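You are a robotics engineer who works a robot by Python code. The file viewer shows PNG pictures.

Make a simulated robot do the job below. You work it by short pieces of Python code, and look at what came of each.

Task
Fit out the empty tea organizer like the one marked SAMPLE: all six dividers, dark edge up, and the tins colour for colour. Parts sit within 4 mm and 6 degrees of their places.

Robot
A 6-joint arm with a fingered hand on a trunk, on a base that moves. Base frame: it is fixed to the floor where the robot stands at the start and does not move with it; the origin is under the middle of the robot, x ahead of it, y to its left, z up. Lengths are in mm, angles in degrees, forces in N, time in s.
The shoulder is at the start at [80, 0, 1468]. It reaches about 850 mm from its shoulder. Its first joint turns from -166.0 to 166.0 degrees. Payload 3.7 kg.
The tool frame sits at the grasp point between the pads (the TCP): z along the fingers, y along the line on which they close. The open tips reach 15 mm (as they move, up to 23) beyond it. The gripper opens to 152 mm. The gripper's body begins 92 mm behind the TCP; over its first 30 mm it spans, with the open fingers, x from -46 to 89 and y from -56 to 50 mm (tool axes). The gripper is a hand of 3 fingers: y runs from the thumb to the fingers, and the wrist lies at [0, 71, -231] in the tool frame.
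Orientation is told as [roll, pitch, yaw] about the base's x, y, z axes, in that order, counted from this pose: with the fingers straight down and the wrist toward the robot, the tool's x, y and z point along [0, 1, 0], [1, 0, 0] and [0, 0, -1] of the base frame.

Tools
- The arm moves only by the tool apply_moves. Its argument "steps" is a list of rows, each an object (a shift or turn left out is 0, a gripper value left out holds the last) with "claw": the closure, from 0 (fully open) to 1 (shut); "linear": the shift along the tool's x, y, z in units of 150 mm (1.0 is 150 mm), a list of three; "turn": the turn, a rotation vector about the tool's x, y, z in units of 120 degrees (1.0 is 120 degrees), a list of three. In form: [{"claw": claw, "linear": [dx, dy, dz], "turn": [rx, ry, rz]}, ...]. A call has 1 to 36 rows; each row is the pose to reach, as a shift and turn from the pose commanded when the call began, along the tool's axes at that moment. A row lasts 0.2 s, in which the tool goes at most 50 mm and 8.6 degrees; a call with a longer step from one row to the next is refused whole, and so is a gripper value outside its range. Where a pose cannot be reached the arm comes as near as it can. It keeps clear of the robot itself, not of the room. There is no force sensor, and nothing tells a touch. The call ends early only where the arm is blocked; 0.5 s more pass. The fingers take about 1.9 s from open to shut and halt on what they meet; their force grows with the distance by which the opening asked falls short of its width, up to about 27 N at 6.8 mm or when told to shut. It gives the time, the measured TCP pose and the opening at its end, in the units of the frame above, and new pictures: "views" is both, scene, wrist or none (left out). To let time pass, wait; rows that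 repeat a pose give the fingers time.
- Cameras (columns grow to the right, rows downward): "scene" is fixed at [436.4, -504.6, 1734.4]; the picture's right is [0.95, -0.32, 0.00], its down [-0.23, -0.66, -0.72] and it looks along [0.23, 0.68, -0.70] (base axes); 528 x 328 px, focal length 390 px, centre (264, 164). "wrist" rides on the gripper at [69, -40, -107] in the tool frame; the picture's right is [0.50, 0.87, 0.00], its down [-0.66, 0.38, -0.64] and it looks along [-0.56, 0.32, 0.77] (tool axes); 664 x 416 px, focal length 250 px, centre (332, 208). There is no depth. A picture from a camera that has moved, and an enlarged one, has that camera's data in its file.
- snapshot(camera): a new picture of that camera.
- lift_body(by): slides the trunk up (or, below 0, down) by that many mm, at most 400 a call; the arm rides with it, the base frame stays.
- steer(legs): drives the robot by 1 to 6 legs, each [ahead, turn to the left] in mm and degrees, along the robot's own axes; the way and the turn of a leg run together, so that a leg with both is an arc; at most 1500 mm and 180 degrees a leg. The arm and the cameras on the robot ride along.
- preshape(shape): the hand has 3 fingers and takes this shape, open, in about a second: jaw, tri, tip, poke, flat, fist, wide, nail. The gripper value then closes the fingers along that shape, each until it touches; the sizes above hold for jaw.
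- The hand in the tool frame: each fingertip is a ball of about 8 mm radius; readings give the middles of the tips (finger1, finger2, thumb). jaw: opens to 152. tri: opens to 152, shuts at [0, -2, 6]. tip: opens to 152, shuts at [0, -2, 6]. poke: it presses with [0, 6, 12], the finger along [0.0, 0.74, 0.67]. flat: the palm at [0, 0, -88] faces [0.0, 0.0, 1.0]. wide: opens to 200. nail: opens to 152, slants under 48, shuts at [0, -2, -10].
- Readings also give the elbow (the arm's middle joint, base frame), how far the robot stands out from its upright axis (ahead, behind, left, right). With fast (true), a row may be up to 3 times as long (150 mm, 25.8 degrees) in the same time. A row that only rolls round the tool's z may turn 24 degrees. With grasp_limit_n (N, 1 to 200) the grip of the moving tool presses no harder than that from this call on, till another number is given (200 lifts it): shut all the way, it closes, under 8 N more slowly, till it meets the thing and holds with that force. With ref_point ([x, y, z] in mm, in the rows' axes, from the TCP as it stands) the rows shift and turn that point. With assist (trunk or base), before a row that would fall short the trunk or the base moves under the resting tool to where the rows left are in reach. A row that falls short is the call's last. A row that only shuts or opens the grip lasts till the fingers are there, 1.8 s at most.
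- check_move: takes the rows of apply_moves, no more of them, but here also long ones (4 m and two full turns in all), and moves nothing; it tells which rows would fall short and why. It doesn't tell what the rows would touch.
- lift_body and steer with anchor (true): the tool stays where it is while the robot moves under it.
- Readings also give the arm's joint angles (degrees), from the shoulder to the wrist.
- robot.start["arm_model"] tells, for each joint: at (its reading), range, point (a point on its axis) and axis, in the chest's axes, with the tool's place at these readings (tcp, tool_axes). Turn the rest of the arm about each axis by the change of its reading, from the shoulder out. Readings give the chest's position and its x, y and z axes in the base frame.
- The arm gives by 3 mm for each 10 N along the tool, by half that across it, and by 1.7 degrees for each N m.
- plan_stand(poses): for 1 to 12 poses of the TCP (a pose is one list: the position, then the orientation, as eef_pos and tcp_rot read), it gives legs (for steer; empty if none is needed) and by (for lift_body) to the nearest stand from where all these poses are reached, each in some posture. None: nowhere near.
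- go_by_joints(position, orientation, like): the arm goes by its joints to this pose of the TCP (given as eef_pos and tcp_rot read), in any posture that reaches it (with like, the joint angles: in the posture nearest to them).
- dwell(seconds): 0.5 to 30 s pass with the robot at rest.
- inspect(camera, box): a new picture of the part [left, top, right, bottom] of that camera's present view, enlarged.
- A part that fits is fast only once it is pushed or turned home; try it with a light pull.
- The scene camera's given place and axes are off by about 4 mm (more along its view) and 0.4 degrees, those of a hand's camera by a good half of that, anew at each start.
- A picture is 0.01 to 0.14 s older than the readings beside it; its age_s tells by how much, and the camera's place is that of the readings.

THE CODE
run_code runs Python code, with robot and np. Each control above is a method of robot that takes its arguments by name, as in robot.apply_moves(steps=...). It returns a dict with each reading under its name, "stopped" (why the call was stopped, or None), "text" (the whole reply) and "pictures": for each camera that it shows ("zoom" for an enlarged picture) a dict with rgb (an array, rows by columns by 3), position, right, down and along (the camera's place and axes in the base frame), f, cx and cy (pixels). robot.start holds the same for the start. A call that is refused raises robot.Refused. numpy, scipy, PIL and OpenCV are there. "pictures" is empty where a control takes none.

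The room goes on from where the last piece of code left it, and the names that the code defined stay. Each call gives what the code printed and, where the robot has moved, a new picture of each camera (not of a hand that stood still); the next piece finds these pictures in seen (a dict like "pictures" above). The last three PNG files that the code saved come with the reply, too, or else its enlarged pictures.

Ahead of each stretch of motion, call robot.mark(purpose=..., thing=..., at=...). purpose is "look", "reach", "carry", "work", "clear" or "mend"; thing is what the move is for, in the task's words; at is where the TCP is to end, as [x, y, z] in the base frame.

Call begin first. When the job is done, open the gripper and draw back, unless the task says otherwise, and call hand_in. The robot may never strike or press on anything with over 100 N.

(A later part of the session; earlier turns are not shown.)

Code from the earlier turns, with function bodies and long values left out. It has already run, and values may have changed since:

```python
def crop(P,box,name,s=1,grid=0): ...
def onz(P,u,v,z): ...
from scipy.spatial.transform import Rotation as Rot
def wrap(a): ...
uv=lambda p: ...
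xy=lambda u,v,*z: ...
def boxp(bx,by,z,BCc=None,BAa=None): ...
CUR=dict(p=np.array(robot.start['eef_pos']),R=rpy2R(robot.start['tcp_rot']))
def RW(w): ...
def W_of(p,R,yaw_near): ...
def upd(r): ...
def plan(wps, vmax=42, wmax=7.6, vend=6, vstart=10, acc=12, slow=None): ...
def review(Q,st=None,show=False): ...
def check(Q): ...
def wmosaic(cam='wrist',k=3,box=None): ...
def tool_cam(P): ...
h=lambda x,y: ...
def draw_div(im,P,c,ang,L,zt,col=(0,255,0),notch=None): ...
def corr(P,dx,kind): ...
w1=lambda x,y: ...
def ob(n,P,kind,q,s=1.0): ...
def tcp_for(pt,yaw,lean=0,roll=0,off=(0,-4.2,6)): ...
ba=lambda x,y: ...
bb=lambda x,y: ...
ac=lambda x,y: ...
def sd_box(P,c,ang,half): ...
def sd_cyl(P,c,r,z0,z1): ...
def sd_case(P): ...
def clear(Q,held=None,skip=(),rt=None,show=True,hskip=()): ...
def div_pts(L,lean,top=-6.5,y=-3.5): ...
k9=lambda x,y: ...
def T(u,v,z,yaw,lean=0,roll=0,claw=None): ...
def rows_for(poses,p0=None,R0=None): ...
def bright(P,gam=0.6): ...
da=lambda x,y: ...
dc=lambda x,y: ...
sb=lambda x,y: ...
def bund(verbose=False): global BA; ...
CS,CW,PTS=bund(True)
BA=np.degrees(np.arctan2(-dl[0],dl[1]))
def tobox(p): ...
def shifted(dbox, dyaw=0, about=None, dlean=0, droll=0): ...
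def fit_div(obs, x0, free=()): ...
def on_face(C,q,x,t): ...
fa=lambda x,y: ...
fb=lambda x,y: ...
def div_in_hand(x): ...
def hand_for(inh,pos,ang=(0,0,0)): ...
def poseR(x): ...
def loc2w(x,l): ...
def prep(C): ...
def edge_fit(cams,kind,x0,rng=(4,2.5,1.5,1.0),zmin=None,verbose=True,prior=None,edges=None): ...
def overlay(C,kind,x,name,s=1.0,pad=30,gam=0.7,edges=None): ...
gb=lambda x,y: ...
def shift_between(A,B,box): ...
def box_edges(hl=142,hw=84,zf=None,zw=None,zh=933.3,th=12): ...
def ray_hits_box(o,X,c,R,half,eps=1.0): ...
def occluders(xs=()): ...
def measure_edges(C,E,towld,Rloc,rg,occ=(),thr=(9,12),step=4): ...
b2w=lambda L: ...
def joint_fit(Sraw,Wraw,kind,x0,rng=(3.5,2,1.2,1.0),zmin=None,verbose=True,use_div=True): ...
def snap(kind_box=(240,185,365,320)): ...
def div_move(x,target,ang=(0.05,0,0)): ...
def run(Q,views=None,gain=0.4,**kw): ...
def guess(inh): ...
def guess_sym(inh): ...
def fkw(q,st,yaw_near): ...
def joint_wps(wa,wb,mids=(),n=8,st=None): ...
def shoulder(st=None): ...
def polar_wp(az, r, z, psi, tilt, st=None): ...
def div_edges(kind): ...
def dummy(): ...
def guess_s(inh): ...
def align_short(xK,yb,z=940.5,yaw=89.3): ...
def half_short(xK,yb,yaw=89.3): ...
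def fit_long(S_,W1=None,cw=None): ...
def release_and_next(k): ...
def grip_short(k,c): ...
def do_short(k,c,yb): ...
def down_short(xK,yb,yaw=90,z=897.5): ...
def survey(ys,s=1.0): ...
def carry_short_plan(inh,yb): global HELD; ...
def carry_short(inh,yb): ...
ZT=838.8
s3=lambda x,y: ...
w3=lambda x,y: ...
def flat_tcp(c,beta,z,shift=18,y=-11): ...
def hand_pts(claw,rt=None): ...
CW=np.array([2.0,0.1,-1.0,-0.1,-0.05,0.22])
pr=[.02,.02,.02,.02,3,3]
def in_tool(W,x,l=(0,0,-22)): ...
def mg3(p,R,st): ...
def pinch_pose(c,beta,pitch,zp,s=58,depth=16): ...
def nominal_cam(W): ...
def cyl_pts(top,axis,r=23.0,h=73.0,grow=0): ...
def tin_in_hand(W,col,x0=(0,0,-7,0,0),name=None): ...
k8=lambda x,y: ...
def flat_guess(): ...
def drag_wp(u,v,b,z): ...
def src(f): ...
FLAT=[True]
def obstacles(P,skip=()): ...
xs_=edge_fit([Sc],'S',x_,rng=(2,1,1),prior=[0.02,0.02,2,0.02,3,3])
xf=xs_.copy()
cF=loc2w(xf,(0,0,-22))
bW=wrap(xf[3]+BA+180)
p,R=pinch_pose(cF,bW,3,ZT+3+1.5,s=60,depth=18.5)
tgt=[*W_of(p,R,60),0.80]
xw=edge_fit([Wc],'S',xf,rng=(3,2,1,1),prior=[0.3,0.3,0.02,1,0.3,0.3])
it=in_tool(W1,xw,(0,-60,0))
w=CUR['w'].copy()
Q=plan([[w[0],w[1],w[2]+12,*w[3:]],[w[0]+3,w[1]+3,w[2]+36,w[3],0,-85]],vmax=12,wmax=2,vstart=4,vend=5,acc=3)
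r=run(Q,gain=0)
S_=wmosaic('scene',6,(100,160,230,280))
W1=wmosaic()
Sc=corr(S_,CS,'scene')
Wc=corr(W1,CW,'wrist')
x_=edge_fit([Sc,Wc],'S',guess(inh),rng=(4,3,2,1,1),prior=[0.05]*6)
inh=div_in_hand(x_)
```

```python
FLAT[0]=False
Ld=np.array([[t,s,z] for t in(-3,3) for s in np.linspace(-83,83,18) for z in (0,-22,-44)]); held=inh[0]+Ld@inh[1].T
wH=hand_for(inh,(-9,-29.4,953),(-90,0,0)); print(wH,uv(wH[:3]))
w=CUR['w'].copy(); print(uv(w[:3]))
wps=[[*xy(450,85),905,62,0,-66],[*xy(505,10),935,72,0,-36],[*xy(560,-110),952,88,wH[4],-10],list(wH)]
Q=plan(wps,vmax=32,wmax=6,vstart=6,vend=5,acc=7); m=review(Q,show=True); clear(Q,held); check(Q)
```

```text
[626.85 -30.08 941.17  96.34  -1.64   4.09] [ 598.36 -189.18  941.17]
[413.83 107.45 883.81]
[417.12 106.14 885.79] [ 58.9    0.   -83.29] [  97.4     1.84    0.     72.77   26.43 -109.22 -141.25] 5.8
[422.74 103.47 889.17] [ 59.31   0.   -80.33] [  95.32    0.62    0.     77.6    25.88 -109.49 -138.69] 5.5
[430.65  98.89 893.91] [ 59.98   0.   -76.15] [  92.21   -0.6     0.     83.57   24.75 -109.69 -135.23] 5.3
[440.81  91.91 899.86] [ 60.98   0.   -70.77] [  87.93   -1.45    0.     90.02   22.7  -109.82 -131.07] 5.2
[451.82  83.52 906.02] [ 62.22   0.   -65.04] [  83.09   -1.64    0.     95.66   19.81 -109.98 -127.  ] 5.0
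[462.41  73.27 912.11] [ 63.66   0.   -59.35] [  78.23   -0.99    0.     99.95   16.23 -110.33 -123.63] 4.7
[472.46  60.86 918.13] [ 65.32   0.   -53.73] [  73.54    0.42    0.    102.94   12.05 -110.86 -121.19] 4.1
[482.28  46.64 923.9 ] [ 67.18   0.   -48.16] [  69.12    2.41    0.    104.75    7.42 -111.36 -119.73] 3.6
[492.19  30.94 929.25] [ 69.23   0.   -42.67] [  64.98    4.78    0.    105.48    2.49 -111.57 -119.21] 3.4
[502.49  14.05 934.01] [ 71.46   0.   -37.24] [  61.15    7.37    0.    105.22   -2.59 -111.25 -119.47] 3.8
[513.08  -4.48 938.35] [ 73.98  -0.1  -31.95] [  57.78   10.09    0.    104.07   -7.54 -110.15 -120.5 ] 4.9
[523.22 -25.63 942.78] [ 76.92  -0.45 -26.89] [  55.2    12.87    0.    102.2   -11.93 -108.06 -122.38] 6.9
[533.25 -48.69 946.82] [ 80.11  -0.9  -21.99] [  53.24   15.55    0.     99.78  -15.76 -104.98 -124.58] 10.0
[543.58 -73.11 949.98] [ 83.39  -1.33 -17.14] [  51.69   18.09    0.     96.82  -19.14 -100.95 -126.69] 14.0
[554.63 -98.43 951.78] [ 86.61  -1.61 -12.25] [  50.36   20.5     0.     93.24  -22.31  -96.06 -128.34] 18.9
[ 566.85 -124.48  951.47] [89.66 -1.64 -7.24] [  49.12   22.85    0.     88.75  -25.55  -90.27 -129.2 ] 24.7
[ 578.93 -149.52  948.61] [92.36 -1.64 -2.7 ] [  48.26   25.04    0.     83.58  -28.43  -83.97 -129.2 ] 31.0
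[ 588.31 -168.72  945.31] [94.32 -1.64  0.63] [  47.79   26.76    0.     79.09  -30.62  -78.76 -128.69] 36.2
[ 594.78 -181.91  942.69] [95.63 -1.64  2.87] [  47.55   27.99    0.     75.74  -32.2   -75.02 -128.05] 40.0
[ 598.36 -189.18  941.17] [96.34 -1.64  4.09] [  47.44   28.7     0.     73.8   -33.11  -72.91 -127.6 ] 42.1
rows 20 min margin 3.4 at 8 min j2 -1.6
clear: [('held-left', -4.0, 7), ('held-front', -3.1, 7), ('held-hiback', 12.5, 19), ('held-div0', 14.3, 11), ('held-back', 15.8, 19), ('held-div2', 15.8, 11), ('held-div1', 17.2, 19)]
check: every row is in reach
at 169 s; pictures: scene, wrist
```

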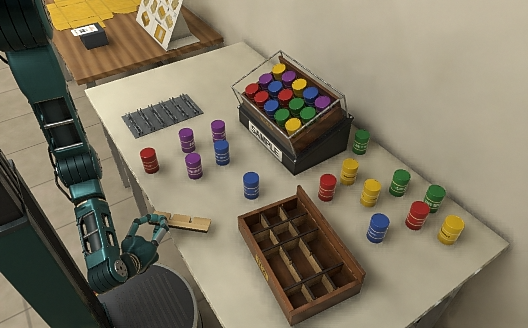

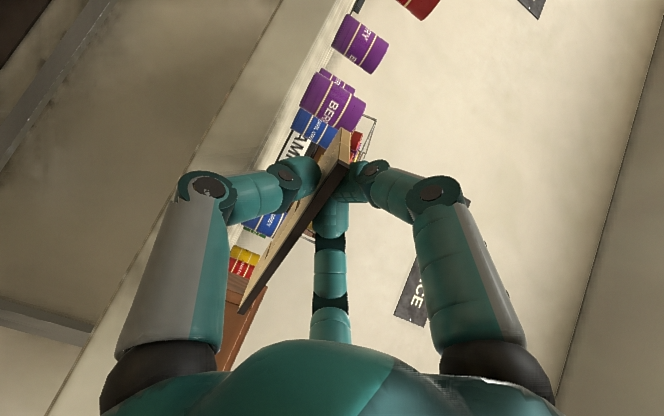

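```python
wps=[[*xy(452,103),897,68,0,-64],[*xy(490,80),922,84,0,-30],[*xy(520,20),950,95,-1.5,-2]]
Q=plan(wps,vmax=32,wmax=6,vstart=6,vend=8,acc=7); m=review(Q,show=True); clear(Q,held); check(Q); dummy()
```

```text
[417.18 107.36 884.77] [ 59.4    0.   -83.38] [  97.14    1.96    0.     72.3    26.3  -109.08 -141.61] 5.9
[422.87 107.11 886.45] [ 60.62   0.   -80.56] [  94.66    0.82    0.     76.55   25.57 -109.16 -139.64] 5.8
[430.67 106.53 888.89] [ 62.38   0.   -76.56] [  91.08   -0.5     0.     82.     24.26 -109.16 -136.99] 5.8
[440.05 105.39 892.13] [ 64.65   0.   -71.43] [  86.4    -1.77    0.     88.17   22.13 -109.07 -133.87] 5.9
[449.01 103.72 895.67] [ 67.1    0.   -65.98] [  81.44   -2.68    0.     93.88   19.32 -109.   -130.97] 6.0
[456.72 101.57 899.32] [ 69.59   0.   -60.56] [  76.56   -3.23    0.     98.86   16.01 -109.02 -128.58] 6.0
[463.33  98.93 903.  ] [ 72.16   0.   -55.17] [  71.78   -3.51    0.    103.16   12.28 -109.09 -126.76] 5.9
[469.18  95.79 906.74] [ 74.76   0.   -49.8 ] [  67.07   -3.59    0.    106.92    8.2  -109.17 -125.42] 5.8
[474.64  92.16 910.62] [ 77.37   0.   -44.43] [  62.41   -3.55    0.    110.2     3.81 -109.19 -124.5 ] 5.8
[480.06  88.01 914.68] [ 79.93   0.   -39.04] [  57.76   -3.42    0.    113.05   -0.84 -109.09 -123.86] 5.9
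[485.81  83.35 918.99] [ 82.42   0.   -33.61] [  53.08   -3.22    0.    115.48   -5.75 -108.83 -123.42] 6.2
[492.17  77.99 923.61] [ 84.79  -0.01 -28.13] [  48.39   -2.93    0.    117.45  -10.9  -108.37 -123.08] 6.6
[498.4   69.8  928.62] [ 87.08  -0.15 -22.62] [  44.25   -2.46    0.    118.86  -16.09 -107.45 -123.26] 7.6
[504.33  58.74 933.99] [ 89.31  -0.42 -17.09] [  40.77   -1.94    0.    119.79  -21.15 -105.91 -123.89] 9.1
[509.97  45.84 939.55] [ 91.42  -0.77 -11.66] [  37.93   -1.49    0.    120.33  -25.9  -103.75 -124.68] 11.3
[514.53  34.3  944.26] [93.09 -1.1  -7.23] [  35.98   -1.21    0.    120.54  -29.59 -101.53 -125.3 ] 13.5
[517.86  25.55 947.78] [94.27 -1.35 -4.01] [  34.72   -1.07    0.    120.58  -32.18  -99.67 -125.66] 15.3
[519.96  20.   950.  ] [95.  -1.5 -2. ] [  33.99   -1.01    0.    120.55  -33.76  -98.43 -125.83] 16.6
rows 18 min margin 5.8 at 8 min j2 -3.6
clear: [('hand-table', 15.8, 2), ('held-left', 22.3, 17), ('held-front', 23.0, 17), ('held-table', 32.9, 0), ('held-div0', 34.1, 17), ('held-B2', 48.8, 13), ('held-div1', 68.2, 17)]
check: every row is in reach
at 169 s; pictures: scene, wrist, a.png
```

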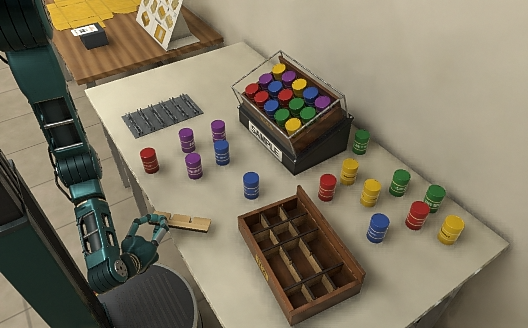

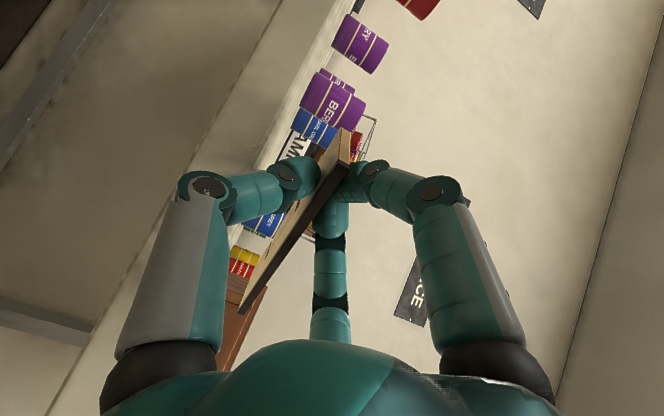

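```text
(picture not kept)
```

```python
r=run(Q,gain=0.4); print(r['fingertips'])
S_=wmosaic('scene',6,(170,160,300,280)); W1=wmosaic()
Sc=corr(S_,CS,'scene'); Wc=corr(W1,CW,'wrist')
x_=edge_fit([Sc,Wc],'S',guess(inh),rng=(5,3,2,1,1),prior=[0.05]*6); print(guess(inh)); inh2=div_in_hand(x_); print(inh2)
overlay(Wc,'S',x_,'b.png',1.0,pad=200); overlay(Sc,'S',x_,'a.png',2,pad=80)
```

```text
t 173.3 pos [497.5, 149.6, 948.4] err [-0.1 -2.5 -1.6 -0.1  0.2 -0.2] w 16.0 q [  35.   -1.    0.  120.  -34.  -98. -126.] zc 1426.2 stopped None
[[14.9, 8.0, 6.6], [-14.1, 9.1, 5.7], [-0.4, -17.3, 6.5]]
edge fit [-122.62  157.65  971.65  -98.63    4.78    3.45] inliers [(13, 16), (3, 9)] sd [0.58 0.58 0.91 0.76 1.22 0.85]
[-116.21  163.3   960.03  -91.23   -0.17    6.17]
(array([-52.92, -14.23, -21.52]), array([[ 0.11, -0.99,  0.07],
       [-0.99, -0.12, -0.01],
       [ 0.02, -0.06, -1.  ]]))
at 173 s; pictures: scene, wrist, b.png, a.png
```

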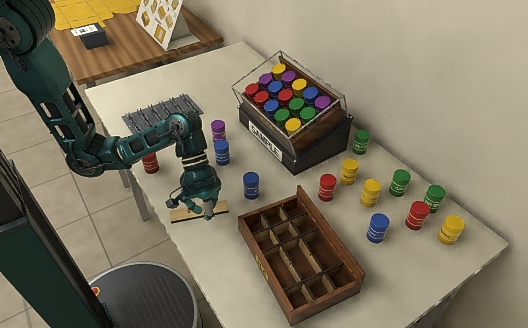

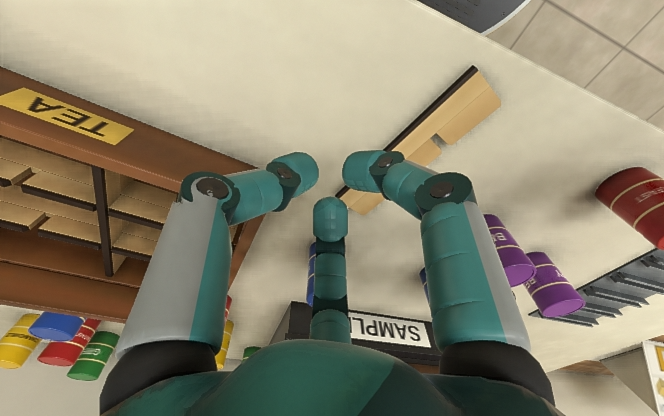

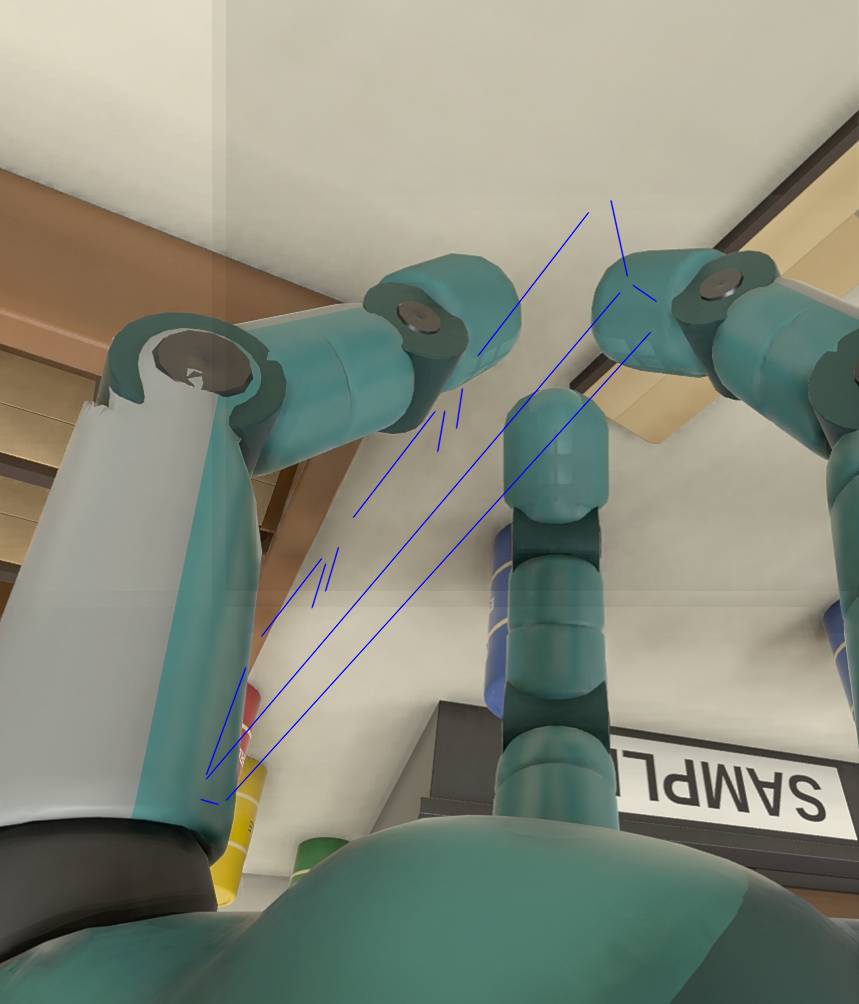

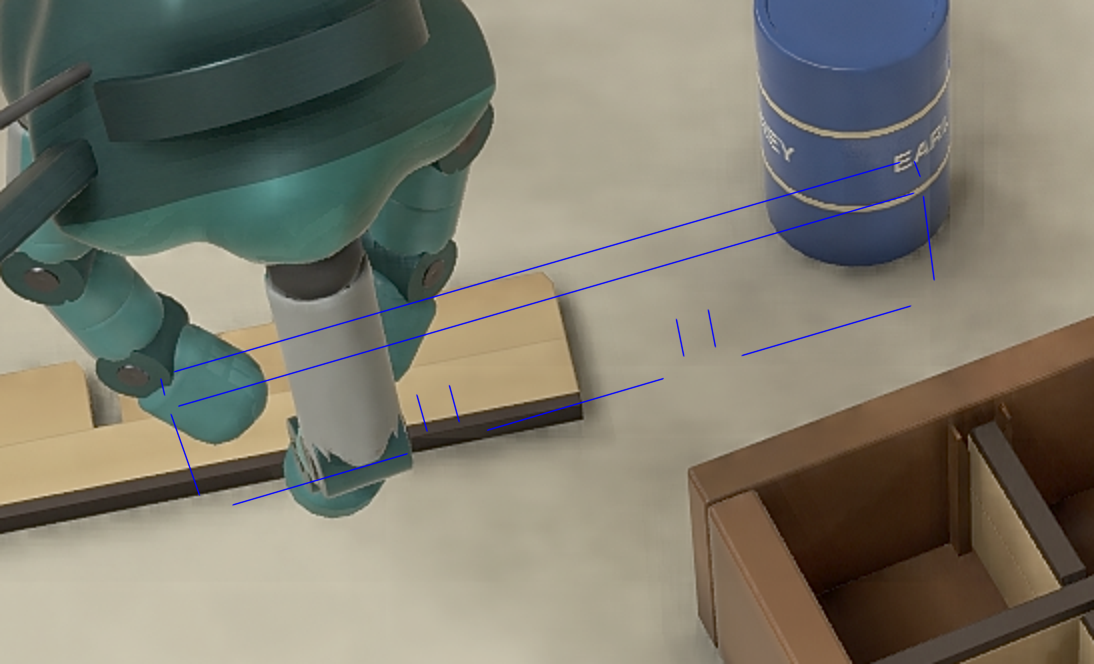

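```python
S_=wmosaic('scene',6,(130,160,260,280)); Sc=corr(S_,CS,'scene')
crop(bright(S_,.8),(960,1080,1500,1440),'a.png',2,grid=50)
a_=onz(Wc,475*3,66*3,ZT+6); b_=onz(Wc,336*3,196*3,ZT+6); print(uv(a_),uv(b_),np.linalg.norm(a_-b_))
d_=(a_-b_)/np.linalg.norm(a_-b_); be=np.degrees(np.arctan2(d_[1],d_[0]))-90; print(be)
x0=np.r_[tobox((a_+b_)/2)[:2],841.8,wrap(be+180-BA),0,90]
xs_=edge_fit([Sc],'S',x0,rng=(4,2,1,1),prior=[0.02,0.02,2,0.02,3,3]); xw=edge_fit([Wc],'S',x0,rng=(4,2,1,1),prior=[0.02,0.02,.5,0.02,3,3])
print(uv(loc2w(xs_,(0,0,-22))),uv(loc2w(xw,(0,0,-22))))
overlay(Sc,'S',xs_,'b.png',2,pad=50); overlay(Wc,'S',xw,'c.png',1.5,pad=50)
```

```text
[445.46 107.42 844.8 ] [597.99  52.59 844.8 ] 162.08786438118756
85.02799838146422
edge fit [-178.87  237.24  841.79 -101.54   -0.01   90.  ] inliers [(88, 89)] sd [0.12 0.14 0.15 0.11 0.1  0.1 ]
edge fit [-178.99  236.19  841.21 -101.64   -0.01   90.01] inliers [(72, 72)] sd [0.11 0.23 0.39 0.09 0.1  0.1 ]
[531.48 102.68 841.8 ] [531.25 101.64 841.21]
at 173 s; pictures: a.png, b.png, c.png
```

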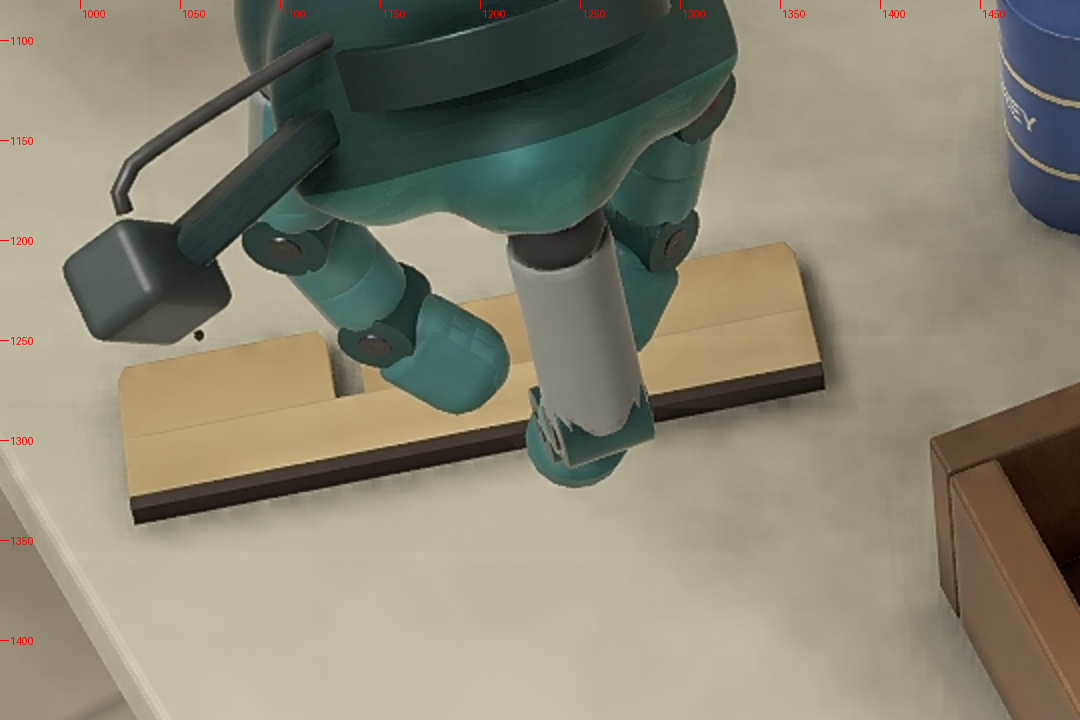

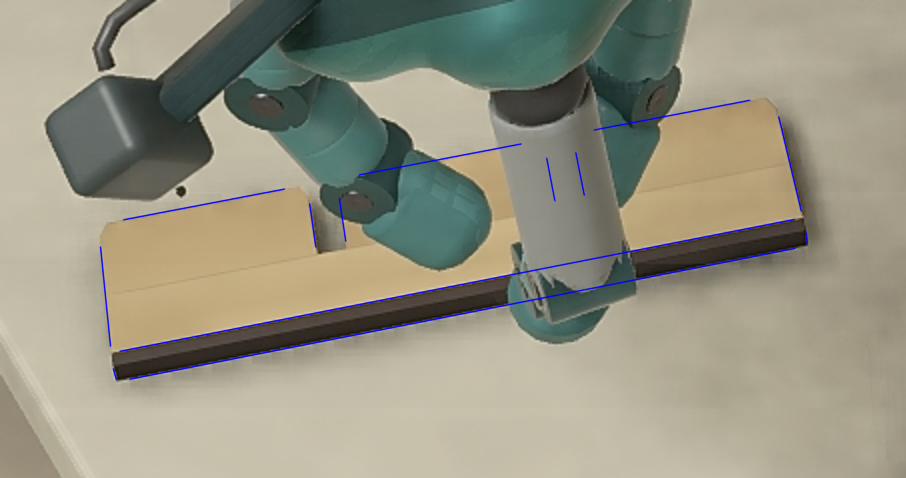

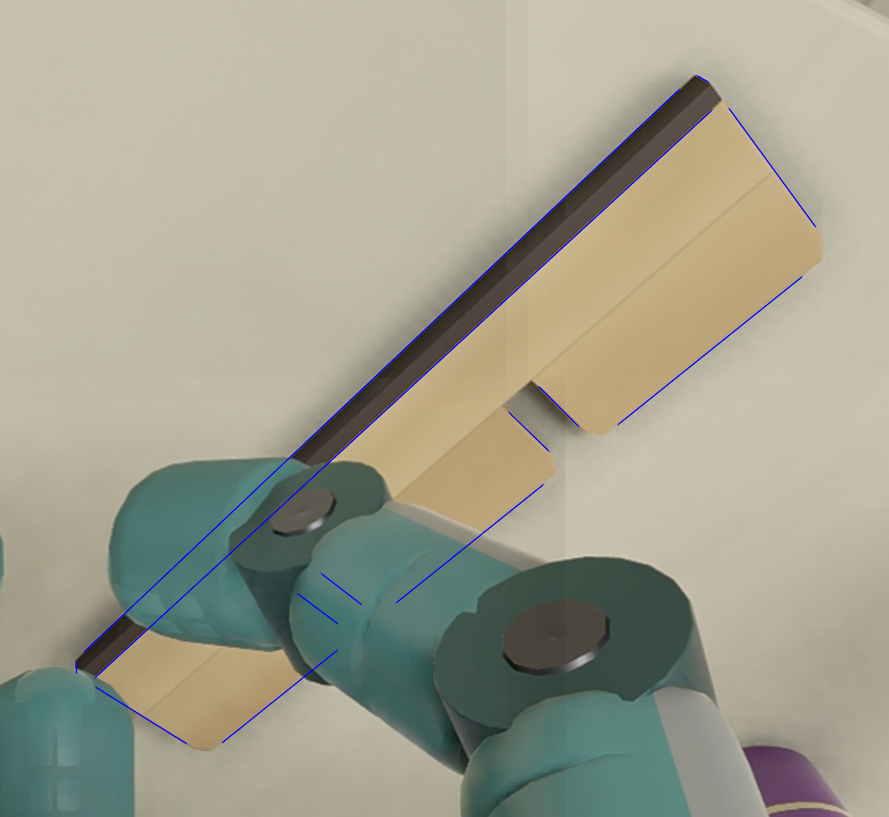

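```python
xf=(xs_+xw)/2; xf[2]=841.8; xf[4]=0; cF=loc2w(xf,(0,0,-22)); bW=wrap(xf[3]+BA+180); FLAT[0]=True
G=flat_tcp(cF,bW,857.5,0,-11.5)
Q=plan([[G[0]+1,G[1]-8,G[2]+45,bW+1,0,0,0.52],[G[0],G[1],G[2]+16,bW,0,0,0.46],[*G,bW,0,0,0.46]],vmax=28,vstart=10,vend=4,acc=7); review(Q); clear(Q); assert check(Q)
robot.mark(purpose='mend',thing='fallen short divider',at=[float(x) for x in G])
r=run(Q,gain=0.4); print(r['fingertips'])
W1=wmosaic(); Wc=corr(W1,CW,'wrist'); xw=edge_fit([Wc],'S',xf,rng=(4,2,1,1),prior=pr); print(in_tool(W1,xw))
overlay(Wc,'S',xw,'b.png',1.0,pad=200)
```

```text
rows 8 min margin 8.2 at 3 min j2 -5.5
clear: [('hand-table', 4.2, 7), ('hand-flat', 6.8, 7), ('hand-front', 76.1, 0), ('hand-left', 76.1, 0), ('hand-B2', 79.1, 6), ('hand-P2', 91.4, 6), ('hand-div2', 117.0, 0)]
check: every row is in reach
t 175.5 pos [488.5, 245.8, 855.7] err [-0.1 -0.2 -1.8 -0.3  0.  -0.1] w 81.4 q [  12.   -6.    0.  104.  -40. -101.  -90.] zc 1426.2 stopped None
[[42.9, 24.5, 6.2], [-42.9, 25.1, 6.3], [0.1, -48.8, 6.8]]
edge fit [-179.64  236.87  840.56 -101.68    0.05   90.01] inliers [(108, 108)] sd [0.12 0.05 0.25 0.05 0.17 0.1 ]
[-0.63 -9.75 13.72]
at 175 s; pictures: scene, wrist, b.png
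```

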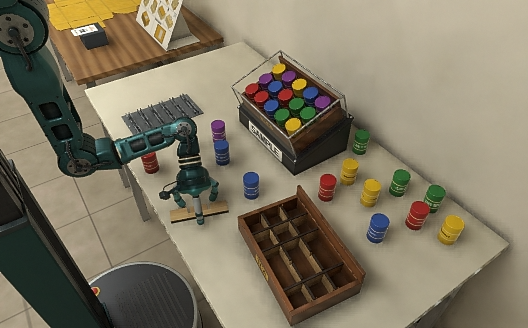

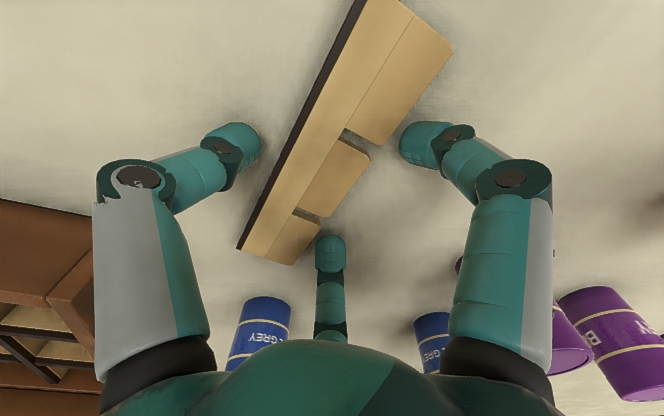

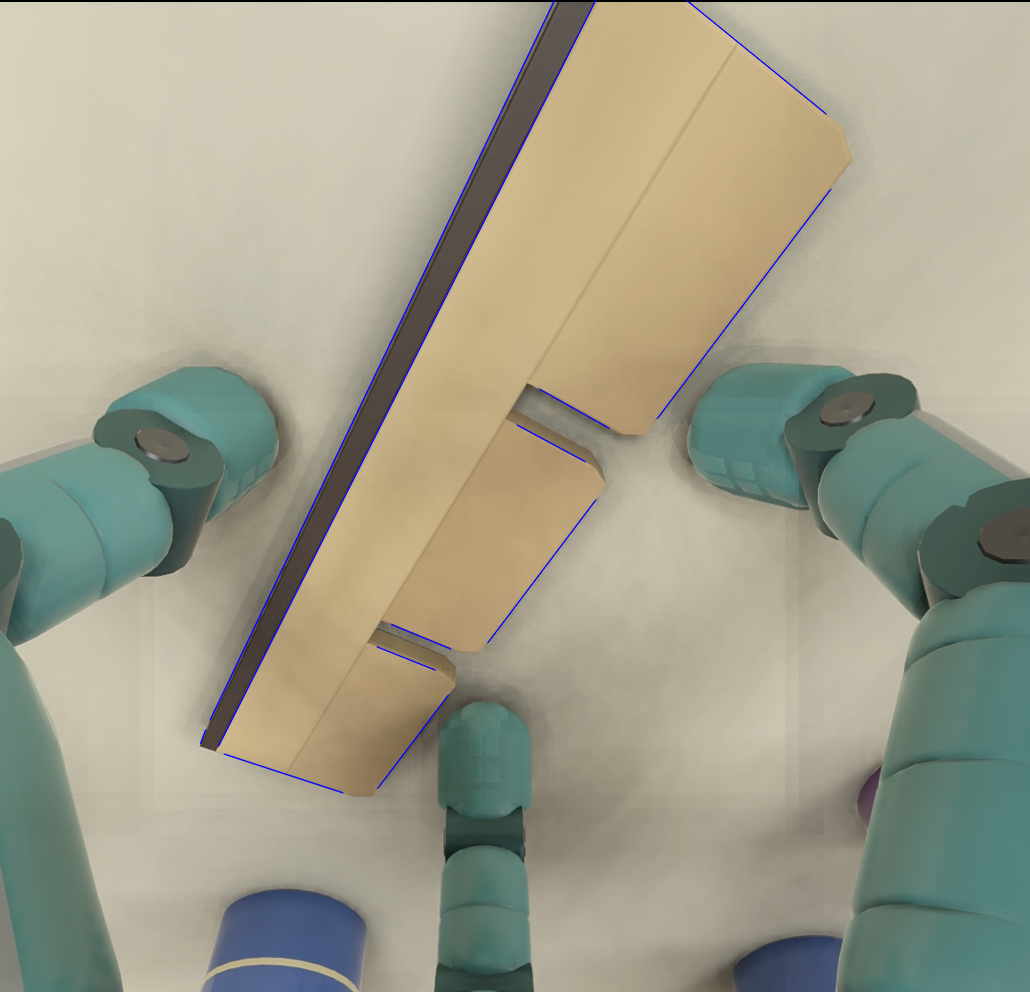

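```python
r=robot.apply_moves(steps=[dict(claw=0.54),dict(claw=0.625)],grasp_limit_n=8); CUR['claw']=0.625; print(r['gripper_width'],r['fingertips'],r['eef_pos'])
W1=wmosaic(); Wc=corr(W1,CW,'wrist'); xw=edge_fit([Wc],'S',xw,rng=(4,2,1,1),prior=pr); it=in_tool(W1,xw); print(it)
assert abs(it[0])<4 and -11<it[1]<-5 and abs(xw[4])<2
z0=CUR['w'][2]-0.4
wE=drag_wp(445,79,46,z0)
Q=plan([wE],vmax=14,wmax=3,vstart=5,vend=3,acc=3); review(Q); clear(Q,skip=('flat',)); assert check(Q)
robot.mark(purpose='mend',thing='fallen short divider',at=[float(x) for x in wE[:3]])
r=run(Q,grasp_limit_n=8); print(r['fingertips'])
S_=wmosaic('scene',6,(130,170,260,280)); W1=wmosaic(); Sc=corr(S_,CS,'scene'); Wc=corr(W1,CW,'wrist')
x0=np.r_[tobox(CUR['p']+CUR['R']@np.array([it[0],it[1]-22,15.1]))[:2],841.5,wrap(CUR['w'][3]+180-BA+1),0,90]
xs_=edge_fit([Sc],'S',x0,rng=(4,2,1,1),prior=[0.02,0.02,2,0.02,3,3]); xw=edge_fit([Wc],'S',x0,rng=(4,2,1,1),prior=pr)
print(uv(loc2w(xs_,(0,0,-22))),uv(loc2w(xw,(0,0,-22))),in_tool(W1,xw))
overlay(Sc,'S',xs_,'a.png',2,pad=60)
```

```text
50.3 [[26.3, 14.8, 4.8], [-26.7, 15.4, 4.7], [-0.9, -30.5, 5.3]] [488.2, 244.3, 857.8]
edge fit [-179.33  239.49  841.34 -101.76    0.05   90.01] inliers [(90, 90)] sd [0.13 0.05 0.23 0.05 0.09 0.1 ]
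[-0.57 -7.64 15.34]
rows 11 min margin 8.1 at 10 min j2 -12.3
clear: [('hand-table', 3.1, 10), ('hand-B2', 82.5, 0), ('hand-P2', 93.0, 0), ('hand-front', 97.5, 0), ('hand-left', 97.5, 0), ('hand-B1', 135.7, 0), ('hand-div2', 151.1, 0)]
check: every row is in reach
t 180.0 pos [414.6, 195.7, 856.8] err [ 0.6 -1.3  0.4  0.2 -0.2 -0.1] w 50.3 q [  27.  -12.    0.  111.  -40. -107.  -82.] zc 1426.2 stopped None
[[26.7, 16.3, 5.3], [-28.5, 16.5, 4.6], [-0.5, -33.2, 5.7]]
edge fit [-265.12  204.56  841.5  -123.8    -0.01   89.97] inliers [(88, 90)] sd [0.09 0.14 0.15 0.09 0.09 0.13]
edge fit [-265.75  204.35  842.55 -123.79    0.03   90.01] inliers [(95, 95)] sd [0.12 0.08 0.24 0.05 0.11 0.1 ]
[448.82  78.03 841.49] [448.17  77.92 842.55] [-2.01 -6.67 15.4 ]
at 180 s; pictures: scene, wrist, a.png
```

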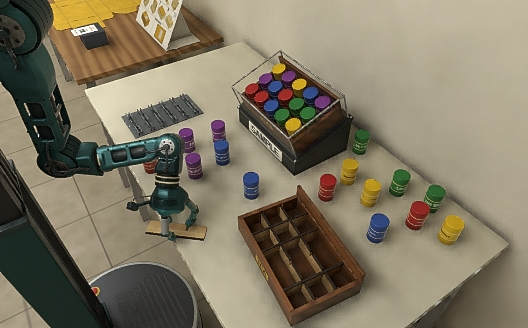

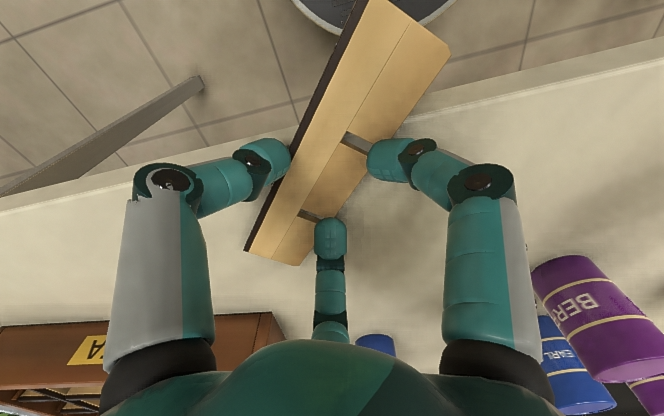

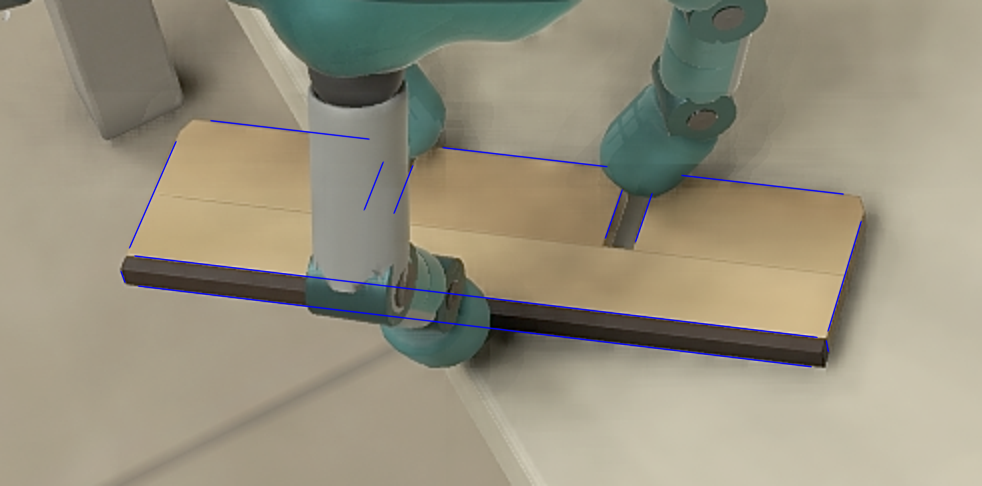

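```python
xf=(xs_+xw)/2; xf[2]=841.8; xf[4]=0; cF=loc2w(xf,(0,0,-22)); bW=wrap(xf[3]+BA+180)
pP,RP=pinch_pose(cF,bW,3,ZT+3+1.5,s=55,depth=20); pre=pP-RP[:,2]*44
w=CUR['w'].copy()
R0=np.array([np.r_[w[:2],w[2]+dz,w[3:],c_] for dz,c_ in((0.5,0.60),(2,0.555),(10,0.52))])
sv=dict(CUR); CUR['w']=R0[-1][:6]; CUR['claw']=R0[-1][6]
wps=[[w[0]-2,w[1]-2,w[2]+26,w[3]+1,0,-3,0.52],[*xy(400,72),884,bW,0,-32,0.6],[*xy(372,72),864,bW,0,-64,0.68],[*pre,bW,0,-87,0.72]]
Q=plan(wps,vstart=12,vend=6); CUR.update(sv); Q=np.vstack([R0,Q]); m=review(Q); clear(Q[3:]); ok=check(Q)
cl=[]
for q in Q[3:]:
    H=hand_pts(q[6]); o=obstacles(q[:3]+H[:,:3]@RW(q).T); cl.append(round((o['flat']-H[:,3]).min(),1))
print(cl,[round(mg3(q[:3],RW(q),CUR['st']),1) for q in Q])
assert ok and m>0 and min(cl)>12
robot.mark(purpose='mend',thing='fallen short divider',at=[float(x) for x in pre])
r=run(Q,grasp_limit_n=200,gain=0.7)
S_=wmosaic('scene',6,(100,170,230,290)); W1=wmosaic(); Sc=corr(S_,CS,'scene'); Wc=corr(W1,CW,'wrist')
xs_=edge_fit([Sc],'S',xf,rng=(5,3,2,1,1),prior=[0.02,0.02,2,0.02,3,3]); print(xf)
xw=edge_fit([Wc],'S',xs_,rng=(4,3,2,1,1),prior=[0.3,0.3,0.02,1,0.3,0.3])
print(in_tool(W1,xw,(0,-55,0)),CUR['R'].T@(loc2w(xs_,(0,-55,0))-CUR['p']),uv(loc2w(xs_,(0,0,-22))))
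overlay(Sc,'S',xs_,'a.png',2,pad=80); overlay(Wc,'S',xw,'b.png',1.0,pad=200)
```

```text
rows 17 min margin 6.3 at 3 min j2 -15.0
clear: [('hand-flat', 6.3, 0), ('hand-table', 11.6, 0), ('hand-front', 111.8, 0), ('hand-left', 111.8, 0), ('hand-B2', 158.3, 0), ('hand-P2', 159.9, 0), ('hand-div2', 165.5, 0)]
check: every row is in reach
[np.float64(24.2), np.float64(26.7), np.float64(29.6), np.float64(32.8), np.float64(35.1), np.float64(36.1), np.float64(34.6), np.float64(32.3), np.float64(30.1), np.float64(28.2), np.float64(26.0), np.float64(23.9), np.float64(22.4), np.float64(21.6)] [np.float64(8.2), np.float64(8.0), np.float64(6.6), np.float64(6.3), np.float64(9.4), np.float64(13.6), np.float64(15.7), np.float64(15.4), np.float64(13.7), np.float64(12.0), np.float64(10.8), np.float64(10.0), np.float64(10.0), np.float64(11.0), np.float64(13.3), np.float64(15.6), np.float64(6.8)]
t 184.7 pos [340.1, 167.9, 850.1] err [-1.1 -1.  -0.  -0.3  0.1 -0.3] w 44.2 q [ 103.   21.    0.   32.   21.  -96. -157.] zc 1426.2 stopped None
edge fit [-264.57  201.22  841.8  -124.32   -0.02   90.  ] inliers [(100, 100)] sd [0.09 0.14 0.15 0.1  0.1  0.1 ]
[-265.44  204.46  841.8  -123.79    0.     89.99]
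edge fit [-264.51  202.2   842.37 -124.25   -0.14   89.48] inliers [(68, 77)] sd [0.91 0.77 0.23 0.34 0.11 0.31]
[-1.7  -6.78 29.54] [-2.82 -6.86 29.35] [449.04  74.52 841.8 ]
at 185 s; pictures: scene, wrist, a.png, b.png
```

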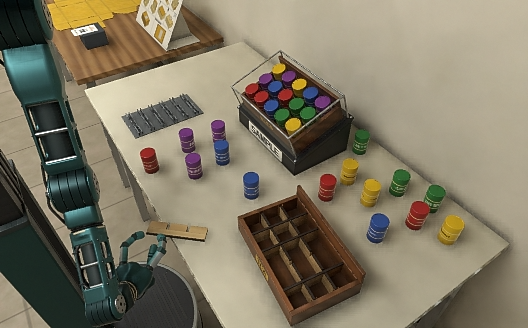

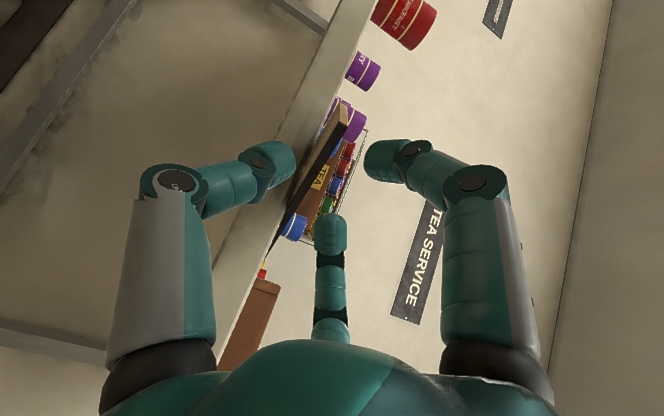

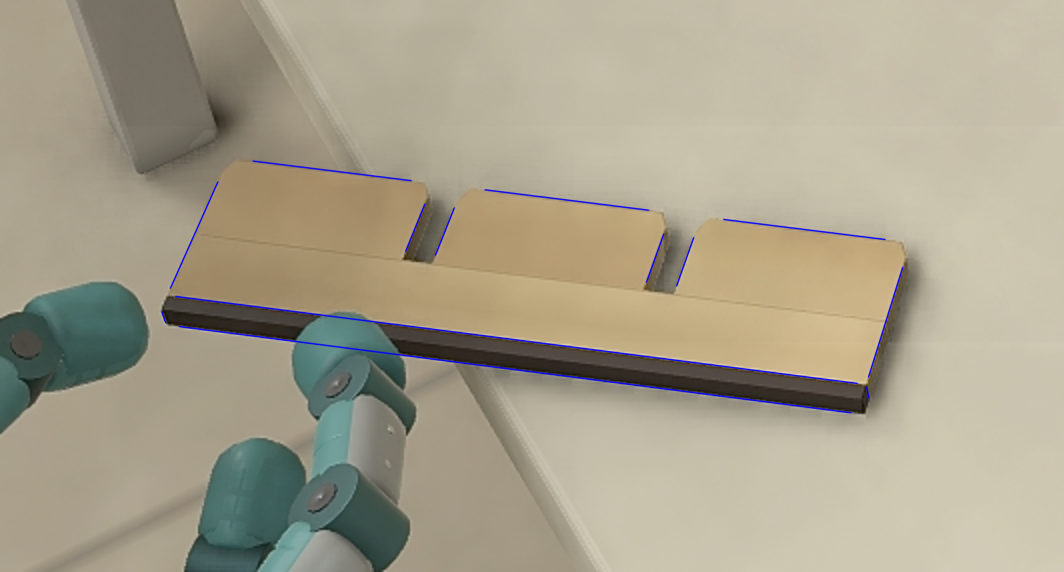

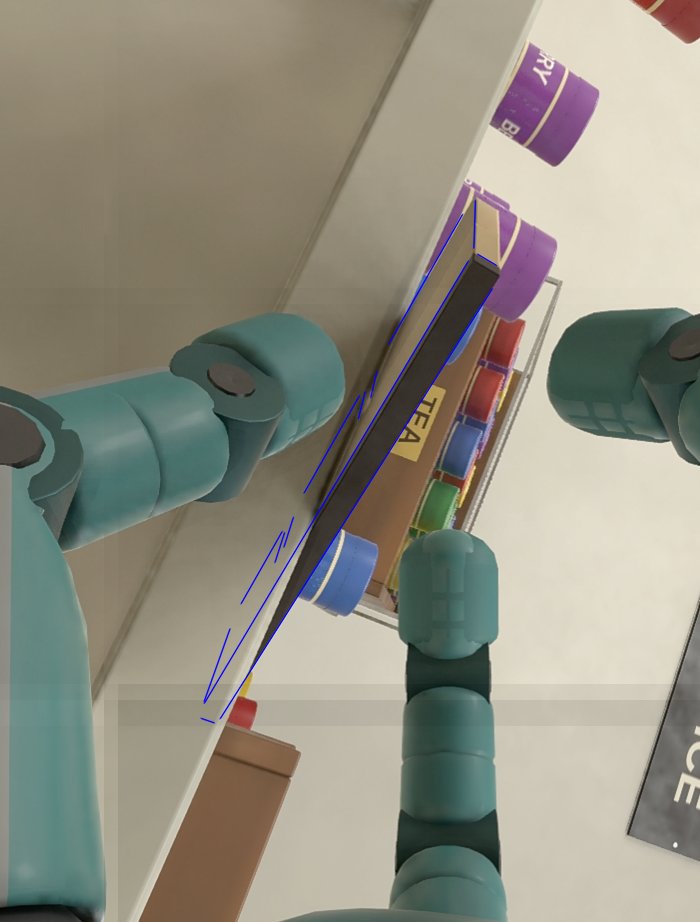

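```python
xf=xs_.copy(); xf[2]=841.8; cF=loc2w(xf,(0,0,-22)); bW=wrap(xf[3]+BA+180)
d=CUR['R']@np.array([-2.6,-1.4,44.3]); w=CUR['w'].copy()
tgt=[*(w[:3]+d),bW,0,-87,0.78]
Q=plan([tgt],vmax=13,wmax=2,vstart=6,vend=3,acc=3); review(Q); clear(Q); assert check(Q)
robot.mark(purpose='mend',thing='fallen short divider',at=[float(x) for x in tgt[:3]])
r=run(Q,gain=0)
W1=wmosaic(); Wc=corr(W1,CW,'wrist')
xw=edge_fit([Wc],'S',xf,rng=(3,2,1,1),prior=[0.3,0.3,0.02,1,0.3,0.3]); it=in_tool(W1,xw,(0,-55,0)); print(it)
assert abs(it[0])<4 and -7.5<it[1]<-4.2 and -18<it[2]<-12
r=robot.apply_moves(steps=[dict(claw=0.84),dict(claw=0.89),dict(claw=1.0)]); CUR['claw']=1.0; print(r['gripper_width'],r['fingertips'],r['clock'],r['eef_pos'],r['tcp_rot'])
S_=wmosaic('scene',6,(100,170,230,290)); W1=wmosaic(); Sc=corr(S_,CS,'scene'); Wc=corr(W1,CW,'wrist')
x_=edge_fit([Sc,Wc],'S',xf,rng=(4,3,2,1,1),prior=[0.05]*6); inh=div_in_hand(x_); print(inh,in_tool(W1,x_,(0,-55,0)))
overlay(Wc,'S',x_,'b.png',1.0,pad=200); overlay(Sc,'S',x_,'a.png',2,pad=80)
```

```text
rows 6 min margin 9.1 at 0 min j2 11.1
clear: [('hand-flat', 4.8, 5), ('hand-table', 11.1, 5), ('hand-front', 183.0, 5), ('hand-left', 183.0, 5), ('hand-P2', 194.3, 5), ('hand-R1', 210.2, 5), ('hand-div2', 214.7, 5)]
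check: every row is in reach
t 186.3 pos [364.1, 206.5, 846.7] err [ 1.1  0.2  0.2  0.3  0.1 -0.1] w 33.2 q [  98.   11.    0.   46.   24.  -99. -152.] zc 1426.2 stopped None
edge fit [-264.79  202.71  842.43 -124.23   -0.17   89.79] inliers [(58, 67)] sd [0.98 0.69 0.37 0.38 0.16 0.43]
[  0.16  -4.77 -15.04]
20.4 [[6.3, 2.4, -0.2], [-6.9, 4.0, 1.0], [-0.7, -13.9, 3.4]] 187.6 [362.7, 204.8, 849.0] [0.2, -87.0, 62.6]
edge fit [-264.67  201.19  842.46 -123.18    1.75   91.64] inliers [(86, 88), (41, 54)] sd [0.13 0.11 0.08 0.09 0.1  0.66]
(array([-55.25,  -4.88, -15.04]), array([[-0.03, -1.  , -0.02],
       [-1.  ,  0.03, -0.08],
       [ 0.08,  0.02, -1.  ]])) [ -0.88  -8.14 -17.15]
at 188 s; pictures: scene, wrist, b.png, a.png
```

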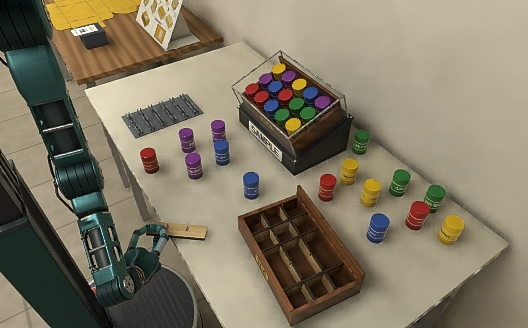

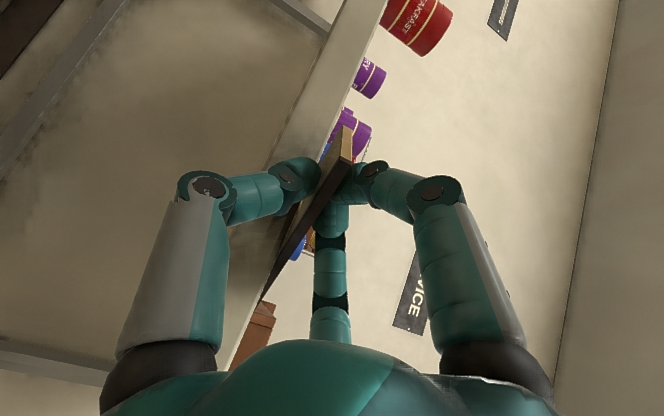

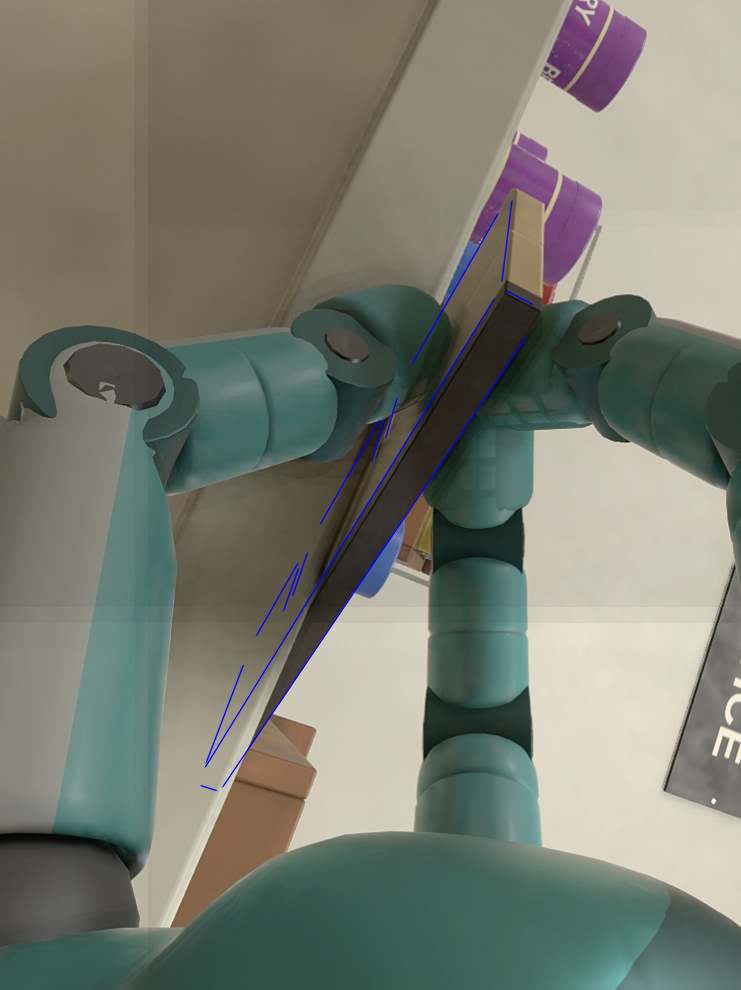

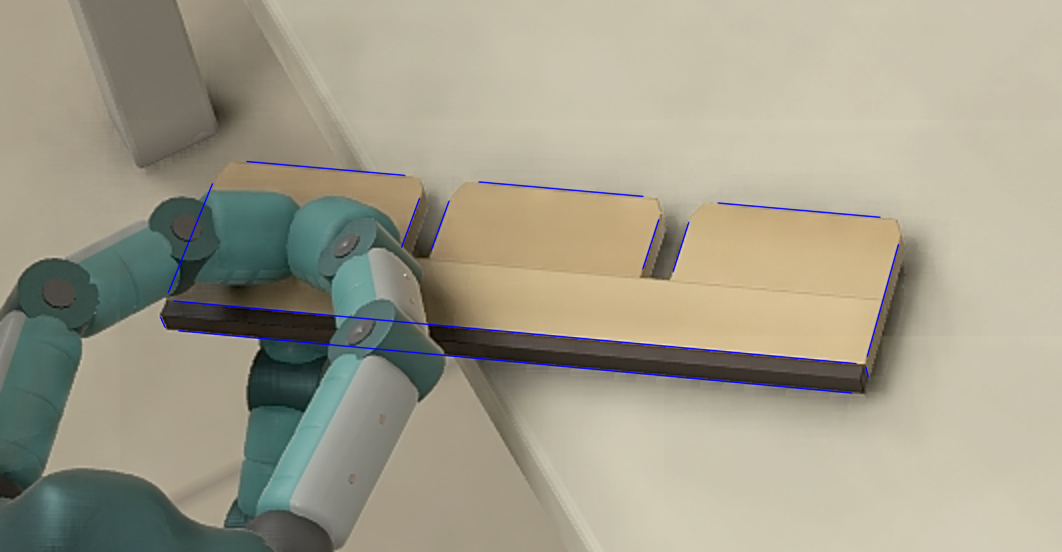

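```python
FLAT[0]=False; held=inh[0]+Ld@inh[1].T
w=CUR['w'].copy()
wps=[[w[0],w[1],w[2]+14,*w[3:]],[w[0]+6,w[1]+4,w[2]+32,w[3]+1,0,-80],[*xy(452,103),884,70,0,-58],[*xy(488,88),886,83,0,-27],[*xy(505,75),887,93,-1,3]]
Q=plan(wps,vmax=30,wmax=5.5,vstart=4,vend=6,acc=5); m=review(Q); clear(Q[2:],held); assert check(Q) and m>0
print([round((q[2]+(held@RW(q).T)[:,2].min()-ZT)) for q in Q])
robot.mark(purpose='carry',thing='short divider',at=[float(x) for x in boxp(-55,-24,892)])
r=run(Q,gain=0.4); print(r['fingertips'])
S_=wmosaic('scene',6,(150,160,280,280)); W1=wmosaic()
Sc=corr(S_,CS,'scene'); Wc=corr(W1,CW,'wrist')
x_=edge_fit([Sc,Wc],'S',guess(inh),rng=(5,3,2,1,1),prior=[0.05]*6); print(guess(inh)); inh2=div_in_hand(x_); print(inh2)
overlay(Wc,'S',x_,'b.png',1.0,pad=200); overlay(Sc,'S',x_,'a.png',2,pad=80)
```

```text
rows 23 min margin 6.3 at 4 min j2 -10.7
clear: [('held-table', 8.9, 0), ('hand-table', 11.8, 0), ('held-front', 31.2, 9), ('held-left', 31.2, 9), ('held-B2', 39.7, 20), ('held-div0', 73.9, 14), ('held-div2', 96.3, 8)]
check: every row is in reach
[4, 15, 24, 28, 28, 28, 27, 25, 24, 23, 22, 21, 21, 20, 19, 19, 18, 18, 19, 19, 20, 20, 20]
t 192.5 pos [469.7, 203.6, 887.1] err [0.6 2.1 0.1 0.2 0.2 0. ] w 20.0 q [  20.  -11.    0.  114.  -42.  -94. -105.] zc 1426.2 stopped None
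[[5.7, 2.6, 0.1], [-6.2, 2.7, 0.9], [-0.7, -13.9, 3.4]]
edge fit [-140.34  220.95  899.7   -92.99   -1.46    4.76] inliers [(82, 87), (87, 93)] sd [0.16 0.08 0.17 0.07 0.15 0.19]
[-141.9   220.89  903.2   -91.92   -0.21    1.64]
(array([-56.74,  -4.54, -11.53]), array([[-0.01, -1.  , -0.04],
       [-0.99,  0.01, -0.13],
       [ 0.14,  0.04, -0.99]]))
at 193 s; pictures: scene, wrist, b.png, a.png
```

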